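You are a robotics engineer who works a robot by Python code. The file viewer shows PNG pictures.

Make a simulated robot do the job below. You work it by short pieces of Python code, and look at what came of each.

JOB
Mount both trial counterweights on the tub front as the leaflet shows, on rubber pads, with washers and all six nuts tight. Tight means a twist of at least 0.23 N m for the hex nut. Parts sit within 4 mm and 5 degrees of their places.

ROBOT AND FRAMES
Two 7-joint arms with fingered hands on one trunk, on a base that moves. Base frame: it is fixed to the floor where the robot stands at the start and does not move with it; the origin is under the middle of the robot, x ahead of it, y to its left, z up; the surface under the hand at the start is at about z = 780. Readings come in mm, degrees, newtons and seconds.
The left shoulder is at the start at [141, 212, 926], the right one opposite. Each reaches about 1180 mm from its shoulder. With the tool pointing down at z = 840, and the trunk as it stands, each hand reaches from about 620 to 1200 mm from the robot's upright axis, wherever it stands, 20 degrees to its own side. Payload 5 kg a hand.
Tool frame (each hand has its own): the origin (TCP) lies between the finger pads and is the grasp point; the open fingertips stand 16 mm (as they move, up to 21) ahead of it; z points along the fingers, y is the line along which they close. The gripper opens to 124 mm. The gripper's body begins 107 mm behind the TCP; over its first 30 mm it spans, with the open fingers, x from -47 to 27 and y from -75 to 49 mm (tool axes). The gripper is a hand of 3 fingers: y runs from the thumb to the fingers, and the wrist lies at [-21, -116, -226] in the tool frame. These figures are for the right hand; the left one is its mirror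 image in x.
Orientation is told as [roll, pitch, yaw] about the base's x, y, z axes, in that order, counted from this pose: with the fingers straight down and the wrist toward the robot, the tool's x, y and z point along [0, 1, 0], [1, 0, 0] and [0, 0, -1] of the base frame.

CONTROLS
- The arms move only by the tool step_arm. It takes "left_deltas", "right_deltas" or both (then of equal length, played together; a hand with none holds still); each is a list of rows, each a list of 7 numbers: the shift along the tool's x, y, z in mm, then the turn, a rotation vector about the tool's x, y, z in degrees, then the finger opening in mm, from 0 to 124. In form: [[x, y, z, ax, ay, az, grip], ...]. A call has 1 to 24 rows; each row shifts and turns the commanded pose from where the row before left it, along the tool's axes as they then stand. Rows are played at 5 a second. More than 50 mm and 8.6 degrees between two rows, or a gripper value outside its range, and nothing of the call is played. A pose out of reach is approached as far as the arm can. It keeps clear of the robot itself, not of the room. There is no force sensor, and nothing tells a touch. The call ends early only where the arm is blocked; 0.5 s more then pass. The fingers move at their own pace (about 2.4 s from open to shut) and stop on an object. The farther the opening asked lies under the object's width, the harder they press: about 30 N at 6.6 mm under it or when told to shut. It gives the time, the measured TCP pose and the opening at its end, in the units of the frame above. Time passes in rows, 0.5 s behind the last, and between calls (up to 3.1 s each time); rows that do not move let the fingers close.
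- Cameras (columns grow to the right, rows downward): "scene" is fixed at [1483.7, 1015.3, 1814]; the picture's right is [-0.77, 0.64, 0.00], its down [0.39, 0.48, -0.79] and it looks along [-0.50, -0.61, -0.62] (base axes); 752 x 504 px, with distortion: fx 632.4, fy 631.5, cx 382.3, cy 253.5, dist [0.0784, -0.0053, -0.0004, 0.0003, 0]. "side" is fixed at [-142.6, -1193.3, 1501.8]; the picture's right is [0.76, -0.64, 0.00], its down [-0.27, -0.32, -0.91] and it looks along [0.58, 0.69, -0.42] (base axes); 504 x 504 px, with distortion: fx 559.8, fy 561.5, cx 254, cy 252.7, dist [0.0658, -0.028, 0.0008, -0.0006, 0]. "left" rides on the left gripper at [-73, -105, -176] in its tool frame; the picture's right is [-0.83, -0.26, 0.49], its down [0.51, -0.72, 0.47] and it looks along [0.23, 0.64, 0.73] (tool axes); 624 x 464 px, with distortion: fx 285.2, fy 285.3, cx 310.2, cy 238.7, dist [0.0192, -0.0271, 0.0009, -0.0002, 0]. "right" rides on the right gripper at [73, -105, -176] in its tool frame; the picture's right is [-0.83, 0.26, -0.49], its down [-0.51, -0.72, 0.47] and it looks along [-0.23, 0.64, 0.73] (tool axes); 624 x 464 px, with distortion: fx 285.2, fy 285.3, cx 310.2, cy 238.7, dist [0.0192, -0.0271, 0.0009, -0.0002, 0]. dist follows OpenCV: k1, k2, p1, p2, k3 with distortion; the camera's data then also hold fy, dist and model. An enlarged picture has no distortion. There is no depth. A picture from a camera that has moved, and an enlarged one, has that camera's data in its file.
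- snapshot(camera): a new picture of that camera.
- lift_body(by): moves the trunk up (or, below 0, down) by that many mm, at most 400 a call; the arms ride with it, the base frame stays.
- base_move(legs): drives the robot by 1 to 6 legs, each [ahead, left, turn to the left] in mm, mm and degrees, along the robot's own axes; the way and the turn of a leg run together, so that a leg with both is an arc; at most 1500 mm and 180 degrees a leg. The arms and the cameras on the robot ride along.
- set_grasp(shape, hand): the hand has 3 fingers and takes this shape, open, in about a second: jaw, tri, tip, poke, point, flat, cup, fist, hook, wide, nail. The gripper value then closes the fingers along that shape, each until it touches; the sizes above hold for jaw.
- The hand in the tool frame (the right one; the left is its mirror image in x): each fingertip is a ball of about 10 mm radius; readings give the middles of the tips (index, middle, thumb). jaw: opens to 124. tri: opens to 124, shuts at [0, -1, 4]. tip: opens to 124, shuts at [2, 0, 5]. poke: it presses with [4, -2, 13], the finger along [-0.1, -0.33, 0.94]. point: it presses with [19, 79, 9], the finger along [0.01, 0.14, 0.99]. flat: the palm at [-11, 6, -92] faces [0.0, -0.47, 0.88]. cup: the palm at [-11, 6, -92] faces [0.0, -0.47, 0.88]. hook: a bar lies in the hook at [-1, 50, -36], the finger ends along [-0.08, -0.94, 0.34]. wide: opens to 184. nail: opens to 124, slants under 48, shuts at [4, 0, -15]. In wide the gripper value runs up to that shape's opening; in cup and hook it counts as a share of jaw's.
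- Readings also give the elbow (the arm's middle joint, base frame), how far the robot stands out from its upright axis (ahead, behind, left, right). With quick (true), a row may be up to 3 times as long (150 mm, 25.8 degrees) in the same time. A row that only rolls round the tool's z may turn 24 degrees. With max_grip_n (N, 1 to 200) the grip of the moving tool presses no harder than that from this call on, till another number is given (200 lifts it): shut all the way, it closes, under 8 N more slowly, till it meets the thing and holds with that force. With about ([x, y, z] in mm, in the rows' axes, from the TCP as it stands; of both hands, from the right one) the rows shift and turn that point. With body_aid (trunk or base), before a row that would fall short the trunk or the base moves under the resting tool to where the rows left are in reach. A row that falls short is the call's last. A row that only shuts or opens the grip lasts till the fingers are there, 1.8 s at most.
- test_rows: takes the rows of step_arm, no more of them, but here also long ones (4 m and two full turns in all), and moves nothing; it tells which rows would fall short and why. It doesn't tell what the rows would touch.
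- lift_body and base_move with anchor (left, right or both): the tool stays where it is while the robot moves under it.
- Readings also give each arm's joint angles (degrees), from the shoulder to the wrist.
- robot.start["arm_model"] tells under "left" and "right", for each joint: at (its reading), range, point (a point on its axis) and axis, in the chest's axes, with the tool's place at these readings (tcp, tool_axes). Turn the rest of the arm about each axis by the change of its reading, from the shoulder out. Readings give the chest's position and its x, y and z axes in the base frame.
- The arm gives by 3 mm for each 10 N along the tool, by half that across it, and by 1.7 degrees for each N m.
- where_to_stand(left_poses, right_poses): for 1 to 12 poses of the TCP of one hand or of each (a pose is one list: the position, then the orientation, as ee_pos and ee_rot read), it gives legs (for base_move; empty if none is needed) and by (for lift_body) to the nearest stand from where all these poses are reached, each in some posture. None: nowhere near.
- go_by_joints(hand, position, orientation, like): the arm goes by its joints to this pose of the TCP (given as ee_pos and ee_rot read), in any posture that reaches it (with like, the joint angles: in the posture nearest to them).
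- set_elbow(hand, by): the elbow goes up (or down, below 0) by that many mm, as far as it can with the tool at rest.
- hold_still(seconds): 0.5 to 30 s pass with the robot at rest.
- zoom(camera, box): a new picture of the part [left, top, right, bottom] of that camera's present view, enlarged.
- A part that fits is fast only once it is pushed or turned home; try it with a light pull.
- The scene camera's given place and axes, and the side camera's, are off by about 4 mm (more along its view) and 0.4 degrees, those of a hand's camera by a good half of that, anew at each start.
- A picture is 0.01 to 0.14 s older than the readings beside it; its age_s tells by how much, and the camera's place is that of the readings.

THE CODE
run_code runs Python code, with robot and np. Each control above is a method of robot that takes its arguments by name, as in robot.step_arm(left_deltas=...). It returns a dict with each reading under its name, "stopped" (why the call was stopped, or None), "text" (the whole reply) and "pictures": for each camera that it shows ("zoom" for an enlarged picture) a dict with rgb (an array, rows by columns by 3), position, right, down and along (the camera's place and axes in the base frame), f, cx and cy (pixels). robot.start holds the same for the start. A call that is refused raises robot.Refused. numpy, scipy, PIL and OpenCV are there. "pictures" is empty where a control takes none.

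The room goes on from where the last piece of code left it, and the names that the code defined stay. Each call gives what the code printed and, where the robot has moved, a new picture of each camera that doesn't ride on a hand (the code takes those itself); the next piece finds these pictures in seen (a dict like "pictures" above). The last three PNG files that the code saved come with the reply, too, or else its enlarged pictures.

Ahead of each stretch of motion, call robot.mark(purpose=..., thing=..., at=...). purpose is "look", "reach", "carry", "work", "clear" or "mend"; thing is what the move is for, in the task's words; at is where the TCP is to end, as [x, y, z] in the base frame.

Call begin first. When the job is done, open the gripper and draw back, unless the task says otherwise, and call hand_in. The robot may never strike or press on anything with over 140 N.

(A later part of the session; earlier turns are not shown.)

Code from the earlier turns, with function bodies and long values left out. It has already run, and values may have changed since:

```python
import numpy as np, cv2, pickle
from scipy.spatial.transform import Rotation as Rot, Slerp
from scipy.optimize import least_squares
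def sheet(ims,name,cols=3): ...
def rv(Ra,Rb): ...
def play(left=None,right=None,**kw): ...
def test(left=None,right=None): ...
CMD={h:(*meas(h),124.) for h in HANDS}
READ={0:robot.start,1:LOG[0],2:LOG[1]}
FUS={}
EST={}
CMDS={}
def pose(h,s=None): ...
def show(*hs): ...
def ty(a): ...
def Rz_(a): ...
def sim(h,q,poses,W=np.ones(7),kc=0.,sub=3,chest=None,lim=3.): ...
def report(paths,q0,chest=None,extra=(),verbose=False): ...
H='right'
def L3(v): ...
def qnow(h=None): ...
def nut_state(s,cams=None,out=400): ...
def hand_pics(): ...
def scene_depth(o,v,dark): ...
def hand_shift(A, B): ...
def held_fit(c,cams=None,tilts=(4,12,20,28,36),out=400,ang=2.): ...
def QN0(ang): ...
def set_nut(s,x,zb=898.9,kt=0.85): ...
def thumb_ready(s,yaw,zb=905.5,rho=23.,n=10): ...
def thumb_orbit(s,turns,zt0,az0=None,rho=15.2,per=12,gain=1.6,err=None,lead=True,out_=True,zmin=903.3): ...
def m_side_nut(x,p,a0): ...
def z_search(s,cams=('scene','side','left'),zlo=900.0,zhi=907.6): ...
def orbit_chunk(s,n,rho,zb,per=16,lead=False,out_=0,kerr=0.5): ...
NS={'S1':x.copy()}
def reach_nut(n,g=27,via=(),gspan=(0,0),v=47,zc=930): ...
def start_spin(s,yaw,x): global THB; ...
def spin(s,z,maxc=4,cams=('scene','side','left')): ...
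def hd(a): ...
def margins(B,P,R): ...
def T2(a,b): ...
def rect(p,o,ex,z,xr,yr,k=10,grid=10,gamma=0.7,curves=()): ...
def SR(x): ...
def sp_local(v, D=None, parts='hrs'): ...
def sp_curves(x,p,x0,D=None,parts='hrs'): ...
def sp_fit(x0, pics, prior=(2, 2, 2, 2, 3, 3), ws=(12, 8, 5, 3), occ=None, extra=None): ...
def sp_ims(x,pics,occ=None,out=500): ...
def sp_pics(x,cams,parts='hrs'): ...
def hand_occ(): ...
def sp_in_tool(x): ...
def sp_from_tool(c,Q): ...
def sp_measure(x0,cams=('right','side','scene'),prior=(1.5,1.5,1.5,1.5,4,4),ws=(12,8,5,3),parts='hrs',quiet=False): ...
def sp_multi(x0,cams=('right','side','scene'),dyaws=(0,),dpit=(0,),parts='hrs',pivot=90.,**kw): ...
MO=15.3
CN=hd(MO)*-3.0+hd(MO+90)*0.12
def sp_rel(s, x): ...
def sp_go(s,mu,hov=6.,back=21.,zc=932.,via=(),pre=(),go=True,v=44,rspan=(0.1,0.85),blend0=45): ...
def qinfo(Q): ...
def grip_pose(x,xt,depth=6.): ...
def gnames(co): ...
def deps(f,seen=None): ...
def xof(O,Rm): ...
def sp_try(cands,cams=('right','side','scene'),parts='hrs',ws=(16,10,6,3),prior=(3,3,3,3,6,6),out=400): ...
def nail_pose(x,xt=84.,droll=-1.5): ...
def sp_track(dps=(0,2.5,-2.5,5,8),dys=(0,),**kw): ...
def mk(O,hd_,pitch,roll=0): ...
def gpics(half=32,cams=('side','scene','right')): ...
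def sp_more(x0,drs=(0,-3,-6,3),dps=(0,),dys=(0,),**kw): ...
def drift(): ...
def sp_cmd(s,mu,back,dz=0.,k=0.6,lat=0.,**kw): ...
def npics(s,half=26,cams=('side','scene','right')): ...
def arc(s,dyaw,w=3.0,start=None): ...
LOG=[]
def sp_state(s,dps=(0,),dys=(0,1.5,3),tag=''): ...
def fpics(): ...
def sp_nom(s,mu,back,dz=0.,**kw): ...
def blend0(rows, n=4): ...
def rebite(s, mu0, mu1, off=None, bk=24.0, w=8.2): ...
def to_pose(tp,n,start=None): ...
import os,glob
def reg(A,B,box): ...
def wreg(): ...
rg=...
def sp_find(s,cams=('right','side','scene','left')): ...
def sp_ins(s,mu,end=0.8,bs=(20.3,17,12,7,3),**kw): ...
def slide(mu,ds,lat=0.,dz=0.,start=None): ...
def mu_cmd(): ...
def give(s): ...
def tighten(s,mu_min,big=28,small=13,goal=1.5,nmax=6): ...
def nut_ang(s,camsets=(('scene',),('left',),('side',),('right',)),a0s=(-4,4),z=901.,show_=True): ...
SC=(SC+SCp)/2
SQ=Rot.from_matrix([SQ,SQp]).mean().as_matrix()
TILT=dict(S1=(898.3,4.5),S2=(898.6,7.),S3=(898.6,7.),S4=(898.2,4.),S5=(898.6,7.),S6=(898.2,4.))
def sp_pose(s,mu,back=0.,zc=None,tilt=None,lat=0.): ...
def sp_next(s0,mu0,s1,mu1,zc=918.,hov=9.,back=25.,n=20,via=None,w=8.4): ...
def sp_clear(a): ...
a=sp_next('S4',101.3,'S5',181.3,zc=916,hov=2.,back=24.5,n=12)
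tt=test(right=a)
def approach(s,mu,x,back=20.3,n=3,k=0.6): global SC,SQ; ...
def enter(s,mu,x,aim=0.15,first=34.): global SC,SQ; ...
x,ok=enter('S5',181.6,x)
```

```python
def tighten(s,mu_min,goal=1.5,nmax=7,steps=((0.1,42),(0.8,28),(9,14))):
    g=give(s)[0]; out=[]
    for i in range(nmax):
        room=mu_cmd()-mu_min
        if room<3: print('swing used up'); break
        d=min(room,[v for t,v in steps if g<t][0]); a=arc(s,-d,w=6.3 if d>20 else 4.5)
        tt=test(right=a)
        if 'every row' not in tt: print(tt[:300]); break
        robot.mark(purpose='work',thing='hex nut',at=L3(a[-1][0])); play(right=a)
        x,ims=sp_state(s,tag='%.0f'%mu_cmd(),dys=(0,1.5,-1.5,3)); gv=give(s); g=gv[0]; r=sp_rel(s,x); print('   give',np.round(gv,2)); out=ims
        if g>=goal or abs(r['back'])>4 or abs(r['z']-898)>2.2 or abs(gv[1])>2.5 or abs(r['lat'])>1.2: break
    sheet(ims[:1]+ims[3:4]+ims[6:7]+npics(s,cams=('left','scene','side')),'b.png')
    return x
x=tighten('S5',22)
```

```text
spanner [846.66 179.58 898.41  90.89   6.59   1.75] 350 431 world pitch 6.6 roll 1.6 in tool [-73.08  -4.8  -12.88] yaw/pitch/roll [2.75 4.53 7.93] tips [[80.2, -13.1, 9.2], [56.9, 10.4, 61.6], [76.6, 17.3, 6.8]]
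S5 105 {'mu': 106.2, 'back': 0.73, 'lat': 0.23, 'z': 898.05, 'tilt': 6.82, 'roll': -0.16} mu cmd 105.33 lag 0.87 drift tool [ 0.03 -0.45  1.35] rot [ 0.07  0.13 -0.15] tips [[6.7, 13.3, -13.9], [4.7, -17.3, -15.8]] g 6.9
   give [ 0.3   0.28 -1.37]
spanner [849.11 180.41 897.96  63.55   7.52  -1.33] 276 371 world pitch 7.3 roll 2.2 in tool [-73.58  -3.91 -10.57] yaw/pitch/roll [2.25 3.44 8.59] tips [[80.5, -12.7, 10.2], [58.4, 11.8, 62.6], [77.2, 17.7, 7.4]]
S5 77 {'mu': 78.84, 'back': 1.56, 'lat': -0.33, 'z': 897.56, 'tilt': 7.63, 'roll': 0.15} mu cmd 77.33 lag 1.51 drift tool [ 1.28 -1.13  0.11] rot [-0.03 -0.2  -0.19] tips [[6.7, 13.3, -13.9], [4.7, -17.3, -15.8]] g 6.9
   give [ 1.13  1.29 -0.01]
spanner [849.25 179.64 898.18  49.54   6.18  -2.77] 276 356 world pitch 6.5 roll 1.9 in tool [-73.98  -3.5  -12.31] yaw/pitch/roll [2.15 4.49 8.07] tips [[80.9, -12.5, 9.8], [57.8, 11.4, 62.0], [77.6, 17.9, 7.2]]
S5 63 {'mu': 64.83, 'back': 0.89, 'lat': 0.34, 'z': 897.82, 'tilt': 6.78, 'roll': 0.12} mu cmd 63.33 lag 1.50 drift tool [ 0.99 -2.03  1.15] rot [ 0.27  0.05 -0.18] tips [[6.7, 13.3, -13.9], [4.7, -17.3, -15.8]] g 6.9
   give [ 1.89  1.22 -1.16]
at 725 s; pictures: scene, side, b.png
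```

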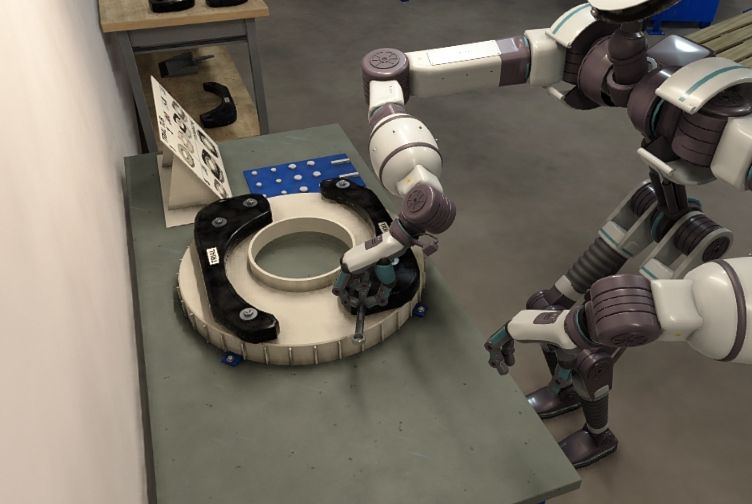

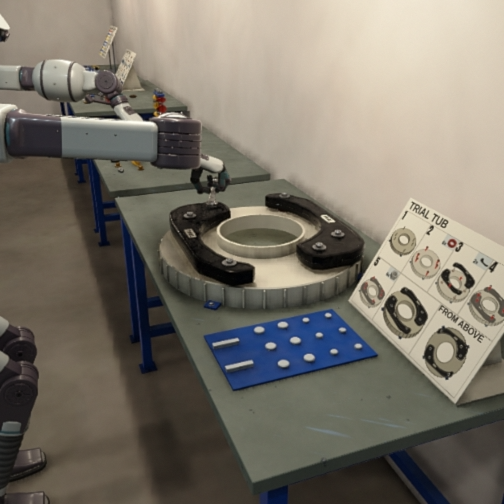

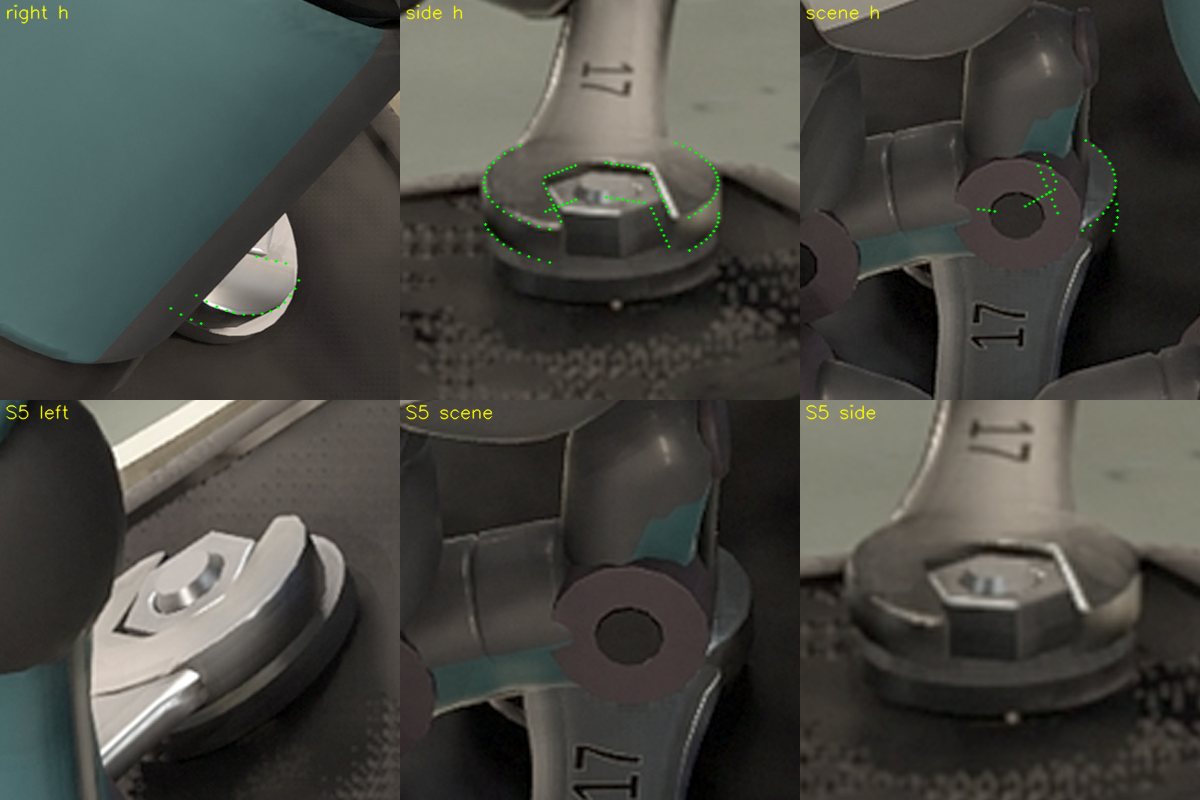

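```python
SCp,SQp=sp_in_tool(x)
SCm=(SC+SCp)/2; SQm=Rot.from_matrix([SQ,SQp]).mean().as_matrix(); SCu,SQu=SC.copy(),SQ.copy(); SC,SQ=SCm,SQm; print(SC,qinfo(SQ))
o=nut_ang('S1',(('scene',),('left',),('side',),('right',),('scene','side'))); sheet(o,'a.png',cols=3)
for mu in (205.3,145.3):
    a=sp_next('S5',68.3,'S1',mu,zc=918,hov=2.,back=24.5,n=14); print(len(a),report({H:a},{H:qnow()})); tt=test(right=a); print(tt[:300],sp_clear(a))
    b=[sp_nom('S1',mu,20),sp_nom('S1',mu,10),sp_nom('S1',mu,0)]; b+=arc('S1',-150,w=6,start=b[-1]); o2=sim(H,qnow(),a+b)[len(a):]; out=[]
    for pz,u in list(zip(b,o2))[::2]:
        m=np.minimum(u[0]-rg[:,0],rg[:,1]-u[0]); mm=pz[1]@SQ@hd(MO)
        out.append('%d:%d(j%d)%s'%(np.degrees(np.arctan2(mm[1],mm[0]))%360,m.min(),m.argmin()+1,'!' if u[2]>1 else ''))
    print(' '.join(out))
```

```text
[-73.79  -4.42 -12.46] [2.81 4.43 8.1 ]
(('scene',), [1088.09, 96.76, 900.96, 55.25, 0.04, -0.01], array([  6.5 , 232.94,  26.95]))
(('scene',), [1088.03, 96.71, 900.97, 55.16, 0.03, -0.01], array([  6.43, 232.92,  26.92]))
(('left',), [1088.16, 97.15, 901.04, 55.58, -1.91, -1.61], array([  6.86, 232.75,  26.91]))
(('left',), [1088.16, 97.15, 901.04, 55.75, -1.88, -1.71], array([  6.86, 232.75,  26.91]))
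(('side',), [1087.78, 96.66, 901.03, 53.1, 0.02, -0.02], array([  6.25, 232.76,  26.81]))
(('side',), [1087.77, 96.79, 901.05, 56.0, 0.03, -0.03], array([  6.35, 232.68,  26.79]))
(('right',), [1084.33, 101.22, 903.89, 55.01, -0.94, -0.76], array([  8.23, 227.56,  23.67]))
(('right',), [1084.38, 101.17, 903.86, 55.08, -0.99, -0.76], array([  8.22, 227.63,  23.71]))
(('scene', 'side'), [1087.98, 96.75, 900.94, 54.47, 0.07, -0.06], array([  6.42, 232.86,  26.95]))
(('scene', 'side'), [1088.03, 96.76, 900.95, 55.07, 0.1, -0.05], array([  6.47, 232.89,  26.95]))
22  | right margin 7 (j4) room 144 dq 25.4 err 20.3 end [112, -2, -113, 9, 151, -101, -107]
right hand would fall short: row 20, 21, 22 (row 20: the arm is stretched; short by 5.0 mm and 5.0 degrees; the last pose is in reach with the trunk moved by -200.0 mm; with body_aid the robot looks for a place from which the rows are in reach)
right fingertips at the last pose, as now bent (base fr [(0, 'S5', 0, 12, 894.0), (1, 'S5', 0, 8, 894.0), (2, 'S5', 0, 5, 895.5), (3, 'S5', 0, 12, 901.0), (4, 'S5', 0, 15, 906.8), (20, 'S1', 0, 13, 905.3), (21, 'S1', 0, 12, 896.2)]
205:6(j4)! 205:7(j4)! 198:8(j5)! 189:6(j4)! 178:24(j4) 166:27(j5) 152:31(j5) 137:36(j5) 122:21(j3) 108:3(j3) 94:3(j3) 82:3(j3) 71:3(j3) 62:3(j3) 55:3(j3)
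18  | right margin 32 (j6) room 137 dq 18.8 err 0.0 end [109, 20, -91, 63, 111, -45, -28]
every row is in reach
right fingertips at the last pose, as now bent (base frame): [[1023.0, 183.0, 915.0], [1025.0, 148.0, 966.0], [1002.0, 161.0, 913.0]] [(0, 'S5', 0, 12, 894.0), (1, 'S5', 0, 8, 894.0), (2, 'S5', 0, 5, 895.5), (3, 'S5', 0, 12, 901.0), (4, 'S5', 0, 16, 906.9), (16, 'S1', 0, 16, 905.3), (17, 'S1', 0, 12, 896.2)]
145:42(j2) 145:40(j2) 138:41(j2) 129:41(j2) 118:39(j2) 106:33(j3) 92:32(j3) 77:28(j2) 62:22(j2) 48:16(j2) 34:5(j2)! 22:3(j2)! 11:3(j2)! 2:3(j2)! 355:3(j3)!
at 725 s; pictures: scene, side, a.png
```

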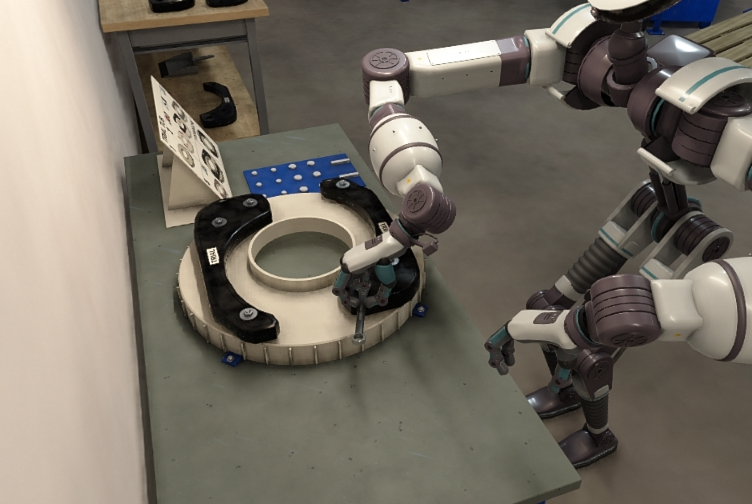

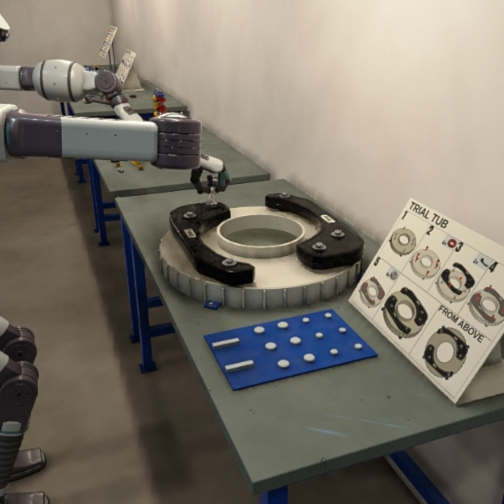

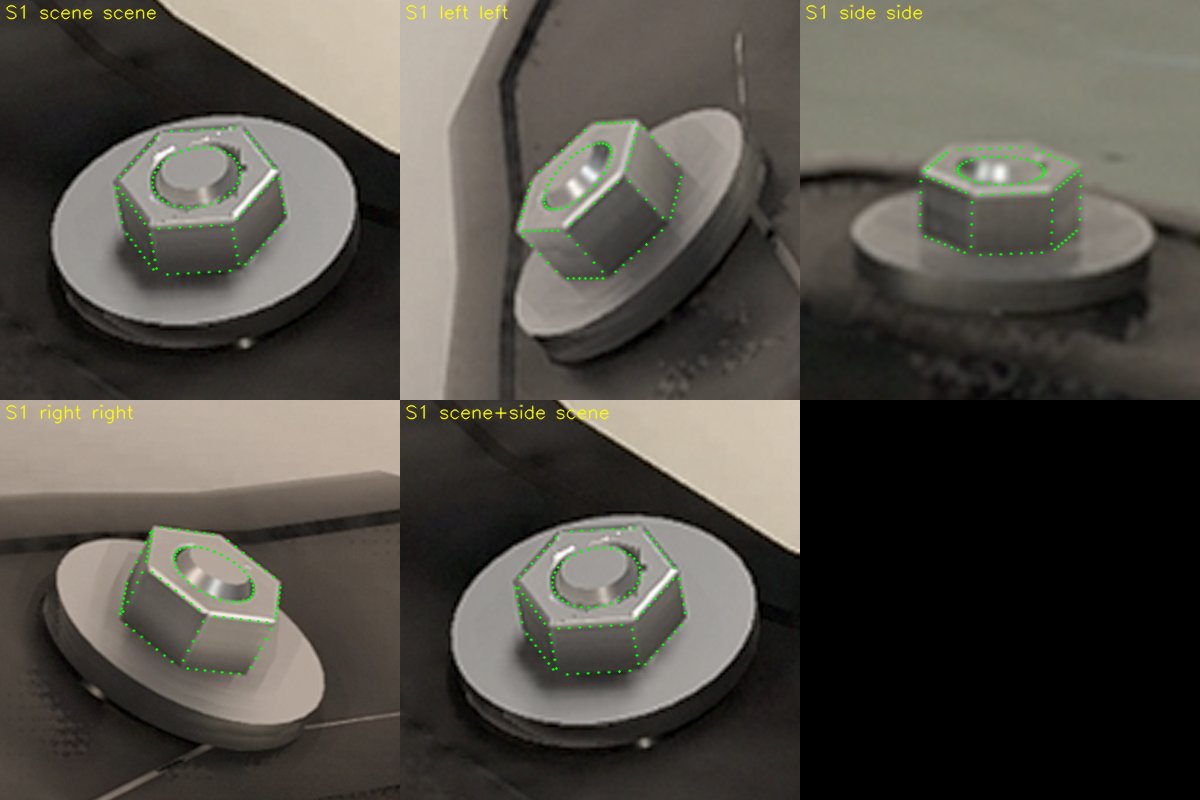

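```python
NS['S1']=np.array([1088.0,96.8,901.0,55.2,0,0])
a=sp_next('S5',68.3,'S1',145.2,zc=918,hov=2.,back=24.5,n=13)
# end on the free-hanging pose of the spanner in the pinch
print('first step',((a[0][0]-CMD[H][0])@CMD[H][1]).round(1),rv(CMD[H][1],a[0][1]).round(1), len(a))
robot.mark(purpose='carry',thing='spanner',at=L3(a[-1][0])); play(right=a); show(H)
x,ims=sp_find('S1',cams=('right','side','scene'))
NS['S5'][3]=38.3; o5=nut_ang('S5',(('scene',),('side',)))
sheet(ims[:1]+ims[3:4]+ims[6:7]+o5,'b.png')
```

```text
first step [ 0.9 -5.3 -0.2] [ 0.2 -0.   3.7] 17
right p [1018.2  173.3  897.4] rpy [ 8.4 -7.1 42.4] dp [-0.49  2.2  -2.24] dr [-0.08 -0.06  0.27] g 6.8 tips [[6.7, 13.3, -13.9], [-11.4, -3.9, -70.6], [4.7, -17.3, -15.8]] q [109, 20, -90, 63, 111, -45, -28] elb [538.0, -114.0, 1159.0]
stop 268 t 729.2 chest [198.4, 360.3, 1238.7] base [142.7, 379.4, -18.7]
spanner [1065.62  114.87  898.35  130.55    2.47    3.8 ] 401 521 world pitch 4.3 roll 1.3 in tool [-74.14  -4.26 -12.41] yaw/pitch/roll [2.45 4.28 8.21] tips [[81.2, -12.9, 9.5], [58.2, 11.0, 61.8], [77.7, 17.5, 6.8]]
spanner [1065.69  114.79  898.37  130.62    2.38    3.81] 414 508 world pitch 4.3 roll 1.3 in tool [-74.24  -4.26 -12.44] yaw/pitch/roll [2.38 4.34 8.29] tips [[81.3, -13.0, 9.5], [58.2, 11.1, 61.8], [77.8, 17.4, 6.9]]
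S1 {'mu': 145.91, 'back': 25.57, 'lat': -2.28, 'z': 898.14, 'tilt': 4.49, 'roll': 0.16}
(('scene',), [847.8, 176.1, 901.01, 36.12, 0.01, -0.02], array([ 118.5 , -122.49,   -1.64]))
(('scene',), [847.85, 176.13, 901.01, 36.58, 0.02, -0.01], array([ 118.48, -122.44,   -1.63]))
(('side',), [847.55, 175.75, 900.92, 36.69, 2.48, -0.12], array([ 118.41, -122.92,   -1.62]))
(('side',), [847.56, 175.9, 900.95, 36.47, 2.2, -2.38], array([ 118.5 , -122.81,   -1.61]))
at 729 s; pictures: scene, side, b.png
```

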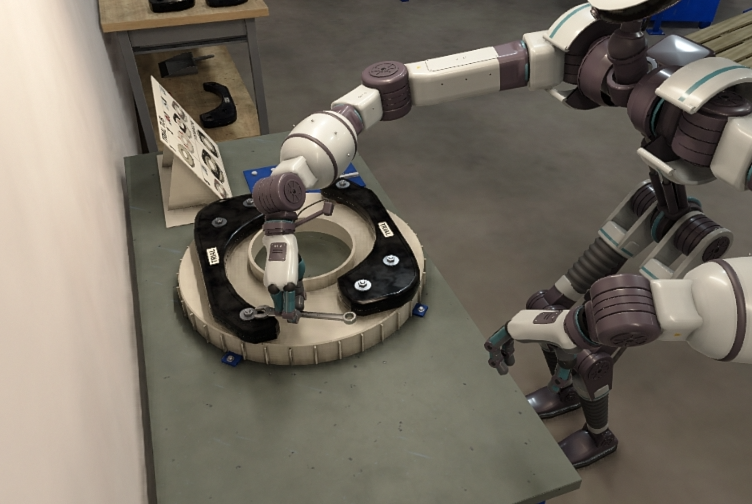

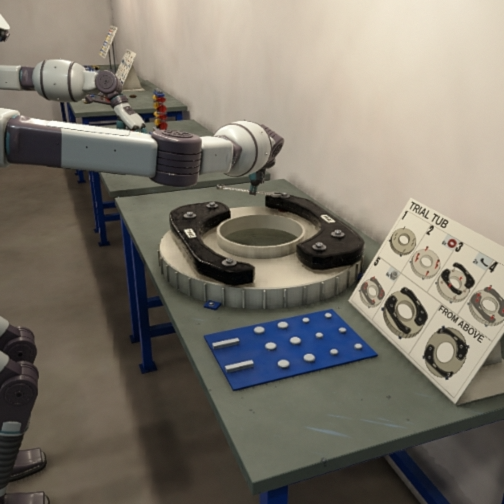

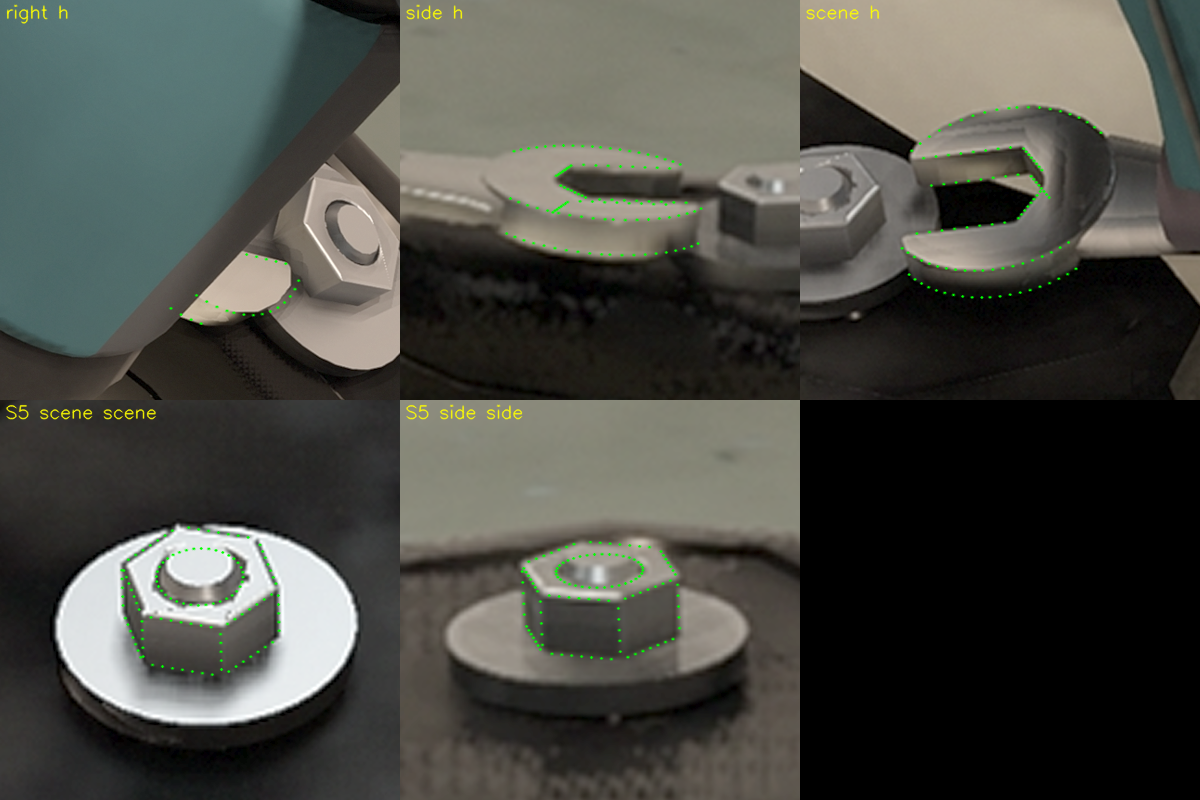

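```python
import re
src={f:open(f).read() for f in sorted(glob.glob('lib*.py'),key=lambda f:int(re.findall(r'\d+',f)[0]))}
def libdef(name):
    out=None
    for f,t in src.items():
        for m in re.finditer(r'^def %s\(.*?(?=^\S)'%name,t+'\nX',re.S|re.M): out=(f,m.group(0))
    print(out[0]); print(out[1])
for n in ('play','take','pose','hand_pics','hand_shift'): libdef(n)
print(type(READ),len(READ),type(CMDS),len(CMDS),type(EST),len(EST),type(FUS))
```

```text
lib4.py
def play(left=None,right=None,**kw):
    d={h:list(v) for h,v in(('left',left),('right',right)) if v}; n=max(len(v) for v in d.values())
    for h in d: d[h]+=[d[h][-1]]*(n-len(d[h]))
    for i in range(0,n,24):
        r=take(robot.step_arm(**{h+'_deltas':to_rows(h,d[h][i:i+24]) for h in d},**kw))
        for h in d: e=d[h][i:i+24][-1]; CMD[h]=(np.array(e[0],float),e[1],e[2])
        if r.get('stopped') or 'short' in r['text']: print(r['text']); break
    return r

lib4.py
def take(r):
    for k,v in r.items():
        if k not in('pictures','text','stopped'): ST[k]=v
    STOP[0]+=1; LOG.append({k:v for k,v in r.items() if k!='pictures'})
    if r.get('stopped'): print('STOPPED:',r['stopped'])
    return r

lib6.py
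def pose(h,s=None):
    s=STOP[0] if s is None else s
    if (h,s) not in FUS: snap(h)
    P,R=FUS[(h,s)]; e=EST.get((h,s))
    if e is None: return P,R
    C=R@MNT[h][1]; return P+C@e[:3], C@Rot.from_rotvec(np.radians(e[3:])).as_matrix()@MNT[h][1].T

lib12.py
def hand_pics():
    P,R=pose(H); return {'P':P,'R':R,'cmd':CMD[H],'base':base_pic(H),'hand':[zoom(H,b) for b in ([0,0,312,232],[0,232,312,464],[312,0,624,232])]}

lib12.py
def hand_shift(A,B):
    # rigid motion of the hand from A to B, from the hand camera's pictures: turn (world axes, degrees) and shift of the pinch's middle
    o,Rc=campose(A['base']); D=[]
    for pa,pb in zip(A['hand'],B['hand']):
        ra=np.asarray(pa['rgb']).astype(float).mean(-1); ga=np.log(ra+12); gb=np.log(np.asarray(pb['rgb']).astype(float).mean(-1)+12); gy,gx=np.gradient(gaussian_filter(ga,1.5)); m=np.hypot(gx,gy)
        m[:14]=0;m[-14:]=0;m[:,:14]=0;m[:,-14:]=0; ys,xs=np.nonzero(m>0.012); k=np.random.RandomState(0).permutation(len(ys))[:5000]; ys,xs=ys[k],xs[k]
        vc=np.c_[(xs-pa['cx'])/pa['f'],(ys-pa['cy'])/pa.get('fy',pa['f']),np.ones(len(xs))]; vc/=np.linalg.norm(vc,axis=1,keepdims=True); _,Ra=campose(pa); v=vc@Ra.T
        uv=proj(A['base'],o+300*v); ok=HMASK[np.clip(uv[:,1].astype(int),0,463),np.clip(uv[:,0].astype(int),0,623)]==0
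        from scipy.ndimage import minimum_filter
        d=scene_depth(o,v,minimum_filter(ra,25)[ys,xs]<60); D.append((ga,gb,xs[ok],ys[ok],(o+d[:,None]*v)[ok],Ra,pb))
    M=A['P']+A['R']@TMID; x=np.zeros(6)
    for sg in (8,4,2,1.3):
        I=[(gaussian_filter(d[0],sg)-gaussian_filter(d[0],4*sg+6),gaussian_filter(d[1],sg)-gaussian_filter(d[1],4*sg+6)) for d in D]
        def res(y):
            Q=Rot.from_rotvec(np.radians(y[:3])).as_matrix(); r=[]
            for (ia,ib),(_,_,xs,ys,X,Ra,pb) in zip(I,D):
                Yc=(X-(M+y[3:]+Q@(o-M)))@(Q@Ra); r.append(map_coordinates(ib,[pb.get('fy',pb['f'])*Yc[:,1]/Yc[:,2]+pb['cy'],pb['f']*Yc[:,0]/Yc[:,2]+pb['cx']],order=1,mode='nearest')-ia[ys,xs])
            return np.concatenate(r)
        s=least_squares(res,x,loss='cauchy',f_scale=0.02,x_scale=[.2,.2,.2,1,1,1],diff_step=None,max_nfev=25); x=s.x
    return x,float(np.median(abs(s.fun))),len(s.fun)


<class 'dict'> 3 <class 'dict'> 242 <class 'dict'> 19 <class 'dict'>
at 729 s; pictures: none, as the robot has not moved
```

```python
UD=np.array([
[686.4,-193,891.7,0.13,0.04,-0.76,-0.18,-0.06,0.19],[709.7,-106,899,0.8,-0.2,-0.05,-0.06,0.41,0.27],[696.9,-124.5,894,-0.34,0.52,-0.28,-0.03,-0.01,0.31],
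[625.6,-76.1,894,0.36,-0.13,-1.03,-0.32,-0.02,0.01],[622.6,-76.4,896,0.4,0.16,-0.63,-0.08,0.1,0.07],[647.2,87.8,903,-0.03,0.76,-0.46,0.19,-0.14,0.11],
[648.5,89.6,896,-0.53,-0.36,-0.69,-0.12,0.2,0.42],[643,154,897,-0.74,0.63,-0.36,0.2,0,0.15],[647.8,155,896,0.04,0.66,-0.61,-0.06,0.25,0.07],
[654.5,156,896,-0.13,0.67,-0.88,-0.1,0.22,0.07],[747.9,195.7,901,-0.29,0.51,-1.33,-0.12,0.19,0.19],[751.9,195.5,901,-0.67,0.73,-0.36,0.02,-0.11,0.06],
[1018,173,897,-0.49,2.2,-2.24,-0.08,-0.06,0.27]])
PC=np.array([750.,50,897])
def base_fit():
    f=lambda y:np.r_[((y[:3]+np.cross(np.radians(y[3:]),UD[:,:3]-PC)-UD[:,3:6])/0.35).ravel(),((y[3:]-UD[:,6:])/0.14).ravel()]
    s=least_squares(f,np.zeros(6)); print('base',s.x.round(3),'rms',np.sqrt((s.fun[:3*len(UD)].reshape(-1,3)**2).mean(0)).round(2)*0.35); return s.x
YB=base_fit()
def base_at(p): return YB[:3]+np.cross(np.radians(YB[3:]),np.asarray(p)-PC)
print((UD[:,3:6]-np.array([base_at(p) for p in UD[:,:3]])).round(2))
# replay of the loaded stops
prev=None
for e in LOG:
    if isinstance(e,dict): prev=e
    elif e[1] not in ('pre2','pre2b','in'):
        s=e[0]; P=np.array(prev['right_ee_pos']); R=Rot.from_euler('xyz',prev['right_ee_rot'],degrees=True).as_matrix()@np.array([[0,1,0],[1,0,0],[0,0,-1.]])
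        d=R@e[4]; r=np.r_[P[:2]-NS[s][:2],0]; r/=np.linalg.norm(r); t=np.array([-r[1],r[0],0]); b=base_at(P)
        print(s,e[1],'mu %.0f'%e[2]['mu'],'raw %.2f net %.2f'%(d@t,(d-b)@t),'radial net %.2f z net %.2f'%((d-b)@r,(d-b)[2]),'lag %.2f'%(((e[2]['mu']-e[3]+180)%360)-180))
```

```text
base [-0.12  0.63 -0.85 -0.06  0.12  0.17] rms [0.35 0.43 0.4 ]
[[-0.47 -0.39 -0.27]
 [ 0.44 -0.71  0.57]
 [-0.74  0.06  0.29]
 [ 0.1  -0.38 -0.56]
 [ 0.14 -0.08 -0.16]
 [ 0.19  0.44  0.21]
 [-0.29 -0.68 -0.01]
 [-0.31  0.33  0.37]
 [ 0.48  0.34  0.13]
 [ 0.31  0.33 -0.13]
 [ 0.26 -0.11 -0.35]
 [-0.12  0.09  0.63]
 [ 0.    0.76 -0.73]]
Traceback (most recent call last):
  File "code312", line 19, in <module>
    s=e[0]; P=np.array(prev['right_ee_pos']); R=Rot.from_euler('xyz',prev['right_ee_rot'],degrees=True).as_matrix()@np.array([[0,1,0],[1,0,0],[0,0,-1.]])
                       ~~~~^^^^^^^^^^^^^^^^
TypeError: 'NoneType' object is not subscriptable
at 729 s; pictures: none, as the robot has not moved
```

```python
prev=None
for e in LOG:
    if isinstance(e,dict): prev=e
    elif prev is not None and e[1] not in ('pre2','pre2b','in'):
        s=e[0]; P=np.array(prev['right_ee_pos']); R=Rot.from_euler('xyz',prev['right_ee_rot'],degrees=True).as_matrix()@np.array([[0,1,0],[1,0,0],[0,0,-1.]])
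        d=R@e[4]; r=np.r_[P[:2]-NS[s][:2],0]; r/=np.linalg.norm(r); t=np.array([-r[1],r[0],0]); b=base_at(P)
        print(s,e[1],'mu %.0f'%(e[2]['mu']%360),'raw %.2f net %.2f'%(d@t,(d-b)@t),'radial net %.2f z net %.2f'%((d-b)@r,(d-b)[2]),'lag %.2f'%(((e[2]['mu']-e[3]+180)%360)-180),'q',np.round(prev['right_joint angles']).astype(int).tolist())
```

```text
S6 -7 mu 52 raw -0.45 net -0.58 radial net -0.33 z net 0.34 lag -0.35 q [121, 60, -109, 119, 47, -82, 108]
S6 -17 mu 42 raw 0.48 net 0.24 radial net 0.15 z net 0.12 lag 0.01 q [122, 58, -108, 116, 50, -86, 115]
S6 -32 mu 27 raw 0.20 net -0.21 radial net -0.38 z net 1.00 lag -0.19 q [119, 54, -106, 110, 54, -93, 125]
S6 -52 mu 7 raw 0.20 net -0.42 radial net -0.95 z net 0.24 lag 0.08 q [119, 52, -105, 103, 61, -102, 138]
S6 -67 mu 353 raw 0.98 net 0.23 radial net -0.96 z net -0.10 lag 0.47 q [118, 51, -103, 98, 66, -106, 147]
S6 -77 mu 343 raw 0.86 net 0.05 radial net -0.71 z net -0.87 lag 0.57 q [117, 50, -102, 95, 70, -109, 154]
S6 2:-14 mu 93 raw -0.13 net 0.12 radial net -0.06 z net 0.07 lag 0.37 q [126, 70, -114, 122, 63, -55, 58]
S6 2:-39 mu 69 raw 1.73 net 1.79 radial net -0.16 z net -1.23 lag 1.18 q [126, 64, -113, 119, 58, -66, 86]
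S6 2:-49 mu 60 raw 1.92 net 1.87 radial net 0.07 z net -0.50 lag 1.83 q [125, 62, -112, 117, 57, -70, 94]
S4 -34 mu 188 raw -0.38 net -0.09 radial net 1.19 z net 0.04 lag -1.80 q [120, 47, -107, 116, 114, -48, -46]
S4 in1 mu 189 raw -0.65 net -0.36 radial net -0.28 z net -0.12 lag -0.37 q [117, 48, -105, 112, 125, -50, -57]
S4 -24 mu 165 raw -0.11 net -0.04 radial net -0.48 z net -0.34 lag 0.43 q [125, 47, -116, 119, 108, -28, -22]
S4 137 mu 138 raw 0.31 net 0.04 radial net 0.13 z net -0.48 lag 1.21 q [120, 45, -111, 126, 52, -35, 50]
S4 109 mu 110 raw 1.49 net 0.88 radial net 0.04 z net 0.14 lag 1.73 q [112, 39, -101, 128, 34, -61, 82]
S4 96 mu 98 raw 1.88 net 1.13 radial net -0.23 z net -0.52 lag 2.20 q [110, 35, -100, 126, 32, -73, 93]
S5 in1 mu 181 raw -0.37 net 0.16 radial net 0.67 z net 0.26 lag -0.06 q [113, 36, -98, 96, 125, -54, -51]
S5 first mu 147 raw -0.58 net -0.57 radial net -0.13 z net -0.31 lag -0.17 q [126, 33, -117, 106, 101, -23, 3]
S5 105 mu 106 raw 0.31 net -0.41 radial net -0.66 z net -0.13 lag 0.87 q [117, 30, -106, 111, 41, -51, 84]
S5 77 mu 79 raw 1.17 net 0.08 radial net 0.64 z net 1.30 lag 1.51 q [115, 22, -102, 107, 38, -75, 107]
S5 63 mu 65 raw 1.94 net 0.73 radial net 0.76 z net 0.17 lag 1.50 q [114, 19, -101, 103, 39, -85, 115]
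at 729 s; pictures: none, as the robot has not moved
```

```python
NS['S5'][3]=36.5
LOC={}
def note_base(s):
    P,R=pose(H); LOC.setdefault(s,[]).append(P-CMD[H][0]-base_at(P))
def give(s):
    P,R=pose(H); L=LOC.get(s,[]); d=P-CMD[H][0]-base_at(P)-(np.sum(L,0)/(len(L)+1) if L else 0)
    r=np.r_[(P+R@np.array([4,-2,-12]))[:2]-NS[s][:2],0]; r/=np.linalg.norm(r); t=np.array([-r[1],r[0],0]); return d@t,d@r,d[2]
note_base('S1')
x=approach('S1',145.2,x,k=0.85); note_base('S1'); print(LOC)
```

```text
right p [1020.4  171.7  897.4] rpy [ 8.3 -7.  42. ] dp [-2.2   4.22 -2.14] dr [-0.26  0.05  0.52] g 6.8 tips [[6.7, 13.3, -13.9], [-11.4, -3.9, -70.6], [4.7, -17.3, -15.8]] q [109, 19, -91, 62, 112, -45, -28] elb [538.0, -113.0, 1162.0]
stop 269 t 730.2 chest [195.9, 360.9, 1238.7] base [142.7, 379.4, -18.7]
spanner [1067.6   114.2   897.94  130.76    2.59    3.99] 447 536 world pitch 4.6 roll 1.3 in tool [-73.37  -3.28 -11.7 ] yaw/pitch/roll [1.84 3.96 8.26] tips [[80.2, -12.8, 9.7], [57.7, 11.5, 62.0], [77.1, 17.7, 7.0]]
spanner [1067.61  114.21  897.95  130.77    2.53    4.05] 452 538 world pitch 4.6 roll 1.4 in tool [-73.37  -3.27 -11.72] yaw/pitch/roll [1.83 3.97 8.35] tips [[80.2, -12.7, 9.7], [57.7, 11.6, 62.0], [77.1, 17.7, 7.0]]
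S1 {'mu': 146.06, 'back': 23.64, 'lat': -2.94, 'z': 897.7, 'tilt': 4.77, 'roll': 0.16}
{'S1': [array([-0.  ,  0.76, -0.73]), array([-1.71,  2.78, -0.62])]}
at 730 s; pictures: scene, side, b.png
```

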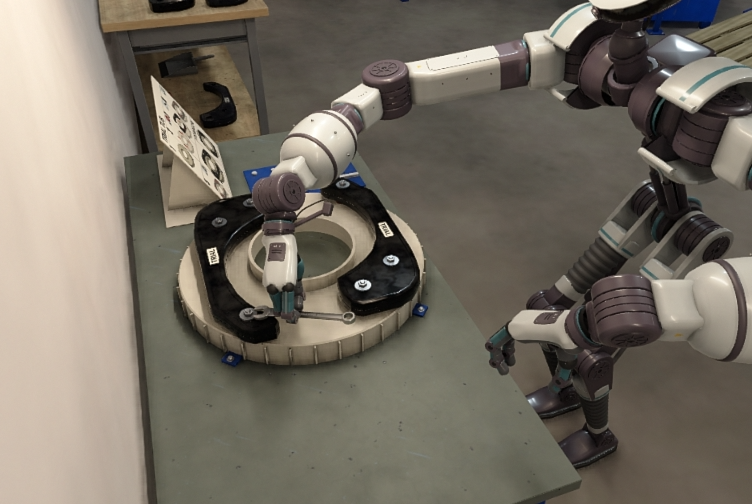

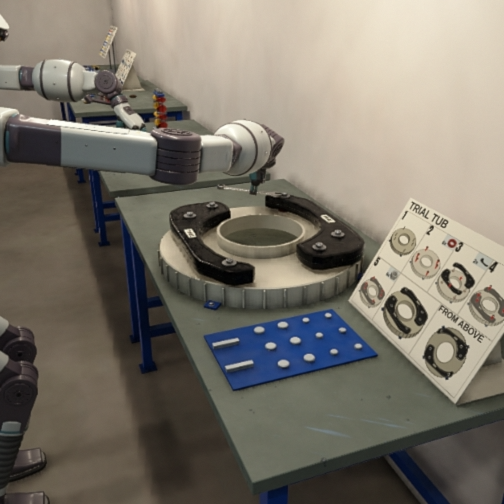

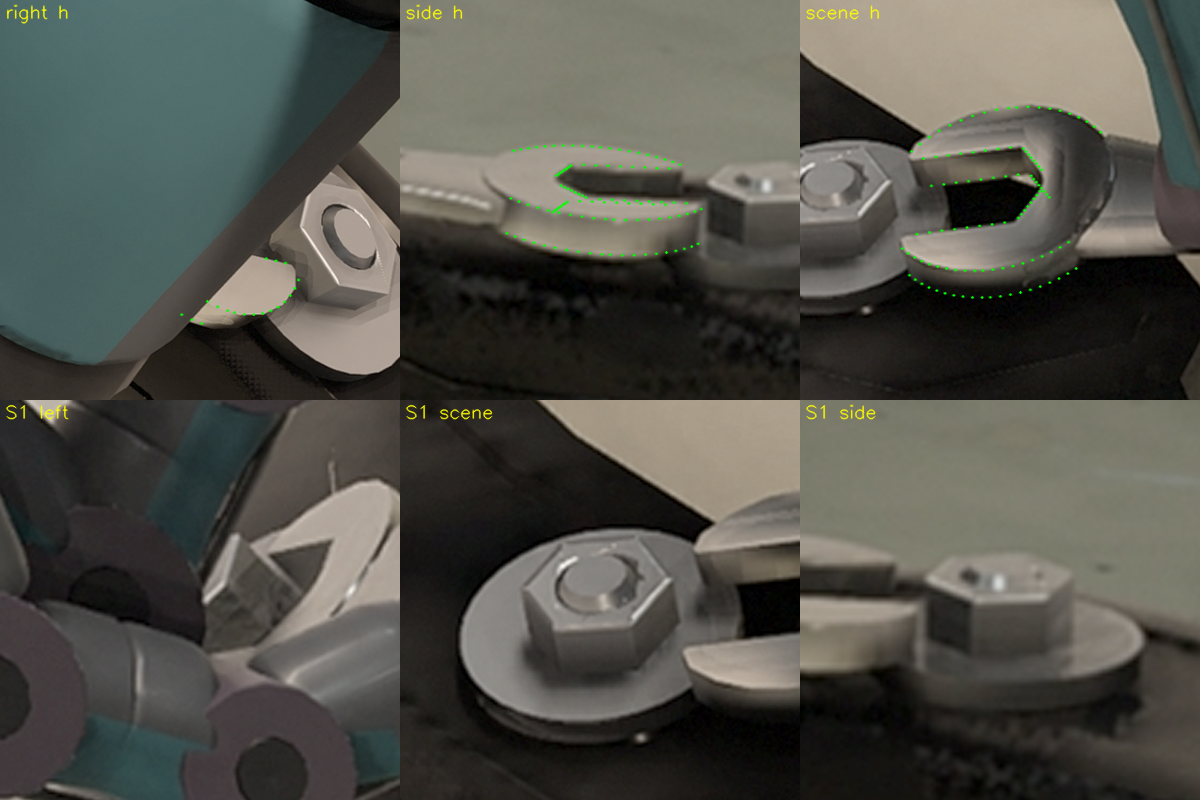

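```python
LOC['S1']=[]
TILT['S1']=(899.3,4.2)
def sp_cmd2(s,mu,back,dz=0.,lat=0.,extra=(0,0,0)):
    t,R=sp_pose(s,mu,back,lat=lat); L=LOC.get(s,[]); b=base_at(t)+(np.sum(L,0)/(len(L)+1) if L else 0)+np.array(extra)
    return (t+[0,0,dz]-b, Rot.from_rotvec(-np.radians(YB[3:])).as_matrix()@R,0.)
ex=(0,0.3,-0.4)
a=[sp_cmd2('S1',145.2,25,0.2,lat=-1.5,extra=ex),sp_cmd2('S1',145.2,24,0.8,lat=-0.6,extra=ex),sp_cmd2('S1',145.2,22,0.4,extra=ex),sp_cmd2('S1',145.2,20.5,0,extra=ex)]
print([( (q[0]-CMD[H][0]).round(1)) for q in a])
robot.mark(purpose='mend',thing='spanner',at=L3(a[-1][0])); play(right=a); show(H); note_base('S1'); print(LOC)
x,ims=sp_find('S1',cams=('right','side','scene'))
sheet(ims[:1]+ims[3:4]+ims[6:7]+npics('S1',cams=('left','scene','side')),'b.png')
```

```text
[array([-2.9,  4. ,  0.8]), array([-2.6,  2.7,  1.4]), array([-1.3,  1.1,  1. ]), array([-0.1,  0.2,  0.6])]
right p [1022.5  169.6  897.2] rpy [ 8.4 -7.  41.8] dp [ 0.05  1.88 -2.98] dr [-0.09  0.52  0.27] g 6.8 tips [[6.7, 13.3, -13.9], [-11.4, -3.9, -70.6], [4.7, -17.3, -15.8]] q [109, 19, -91, 62, 112, -45, -28] elb [540.0, -114.0, 1158.0]
stop 270 t 731.2 chest [197.2, 359.6, 1238.7] base [142.7, 379.4, -18.7]
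{'S1': [array([ 0.53,  0.43, -1.46])]}
spanner [1068.99  111.33  898.21  130.23    2.49    4.21] 449 539 world pitch 4.6 roll 1.6 in tool [-73.35  -4.03 -12.33] yaw/pitch/roll [2.19 3.97 8.46] tips [[80.4, -13.1, 9.1], [57.7, 11.2, 61.4], [77.1, 17.3, 6.4]]
spanner [1069.07  111.37  898.26  130.27    2.5     4.16] 459 537 world pitch 4.6 roll 1.6 in tool [-73.37  -3.94 -12.38] yaw/pitch/roll [2.14 3.99 8.41] tips [[80.4, -13.1, 9.1], [57.7, 11.2, 61.4], [77.1, 17.4, 6.4]]
S1 {'mu': 145.56, 'back': 20.86, 'lat': -1.19, 'z': 898.01, 'tilt': 4.84, 'roll': 0.29}
at 731 s; pictures: scene, side, b.png
```

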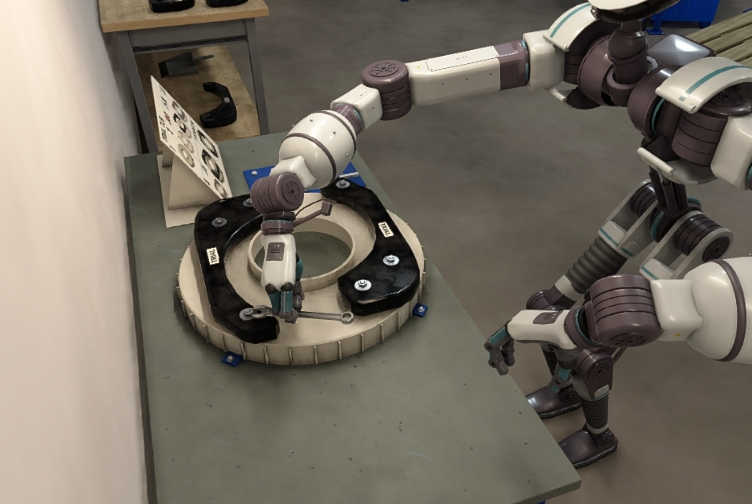

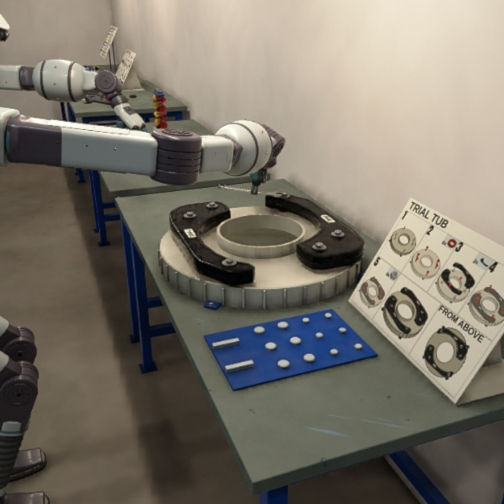

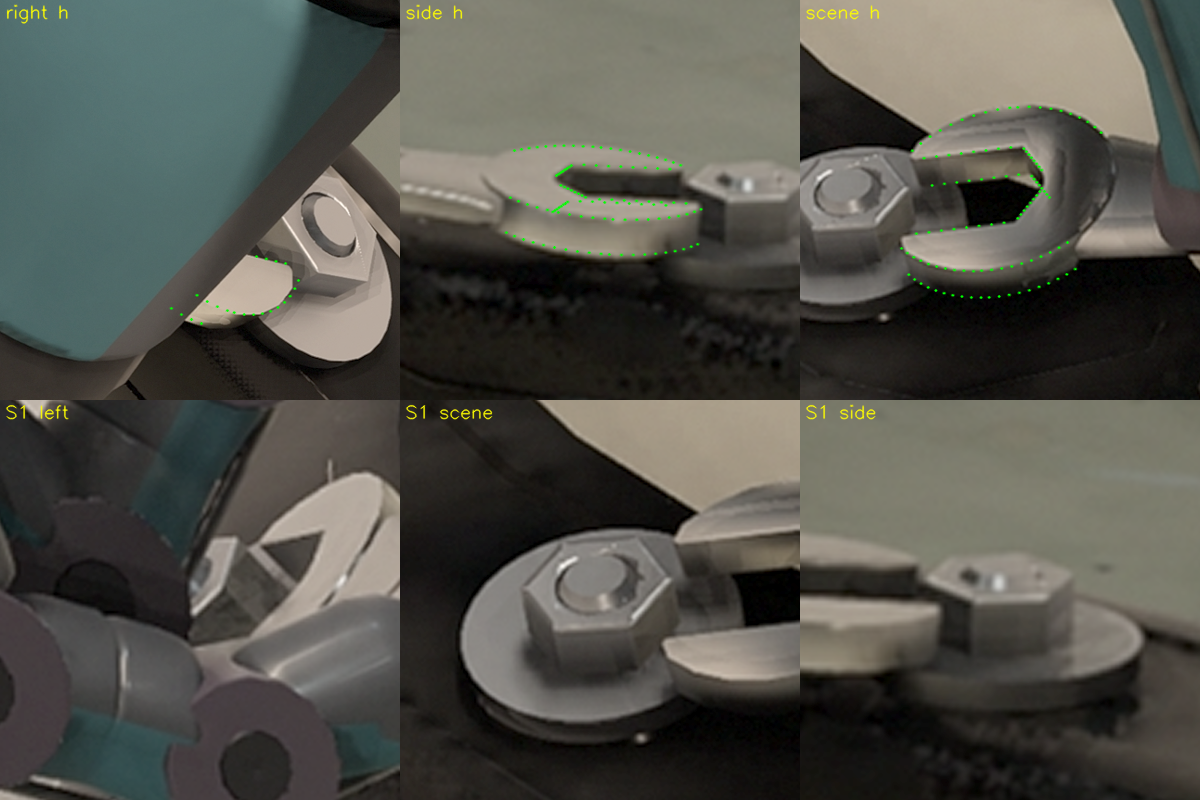

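```python
def centre(s,mu,x,aim=0.15,back=19.6):
    global SC,SQ
    SC,SQ=sp_in_tool(x); r=sp_rel(s,x); p,R,g=CMD[H]
    d=-(r['back']-back)*hd(mu)+(aim-r['lat'])*1.05*hd(mu+90)+np.array([0,0,TILT[s][0]-r['z']])
    a=[(p+d*u,R,g) for u in (0.6,1.)]
    robot.mark(purpose='carry',thing='spanner',at=L3(a[-1][0])); play(right=a); show(H); note_base(s)
    x,ims=sp_find(s,cams=('right','side','scene'))
    sheet(ims[:1]+ims[3:4]+ims[6:7]+npics(s,cams=('left','scene','side')),'b.png'); return x
TILT['S1']=(898.9,4.5)
x=centre('S1',145.2,x); print(LOC)
```

```text
right p [1022.6  167.3  898.9] rpy [ 8.3 -7.1 41.8] dp [-0.17  1.5  -2.16] dr [-0.07  0.38  0.27] g 6.8 tips [[6.7, 13.3, -13.9], [-11.4, -3.9, -70.6], [4.7, -17.3, -15.8]] q [109, 20, -91, 62, 112, -45, -28] elb [539.0, -111.0, 1160.0]
stop 271 t 732.2 chest [196.9, 359.6, 1238.7] base [142.7, 379.4, -18.7]
spanner [1068.76  109.2   899.82  130.17    2.66    3.95] 459 541 world pitch 4.6 roll 1.3 in tool [-73.13  -4.15 -12.12] yaw/pitch/roll [2.25 3.94 8.27] tips [[80.1, -13.1, 9.2], [57.5, 11.0, 61.6], [76.8, 17.3, 6.6]]
spanner [1068.77  109.19  899.87  130.18    2.53    4.06] 460 543 world pitch 4.6 roll 1.5 in tool [-73.14  -4.14 -12.17] yaw/pitch/roll [2.24 3.97 8.43] tips [[80.1, -13.1, 9.3], [57.5, 11.1, 61.6], [76.8, 17.3, 6.5]]
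S1 {'mu': 145.47, 'back': 19.87, 'lat': 0.81, 'z': 899.62, 'tilt': 4.78, 'roll': 0.21}
{'S1': [array([ 0.53,  0.43, -1.46]), array([ 0.3 ,  0.05, -0.65])]}
at 732 s; pictures: scene, side, b.png
```

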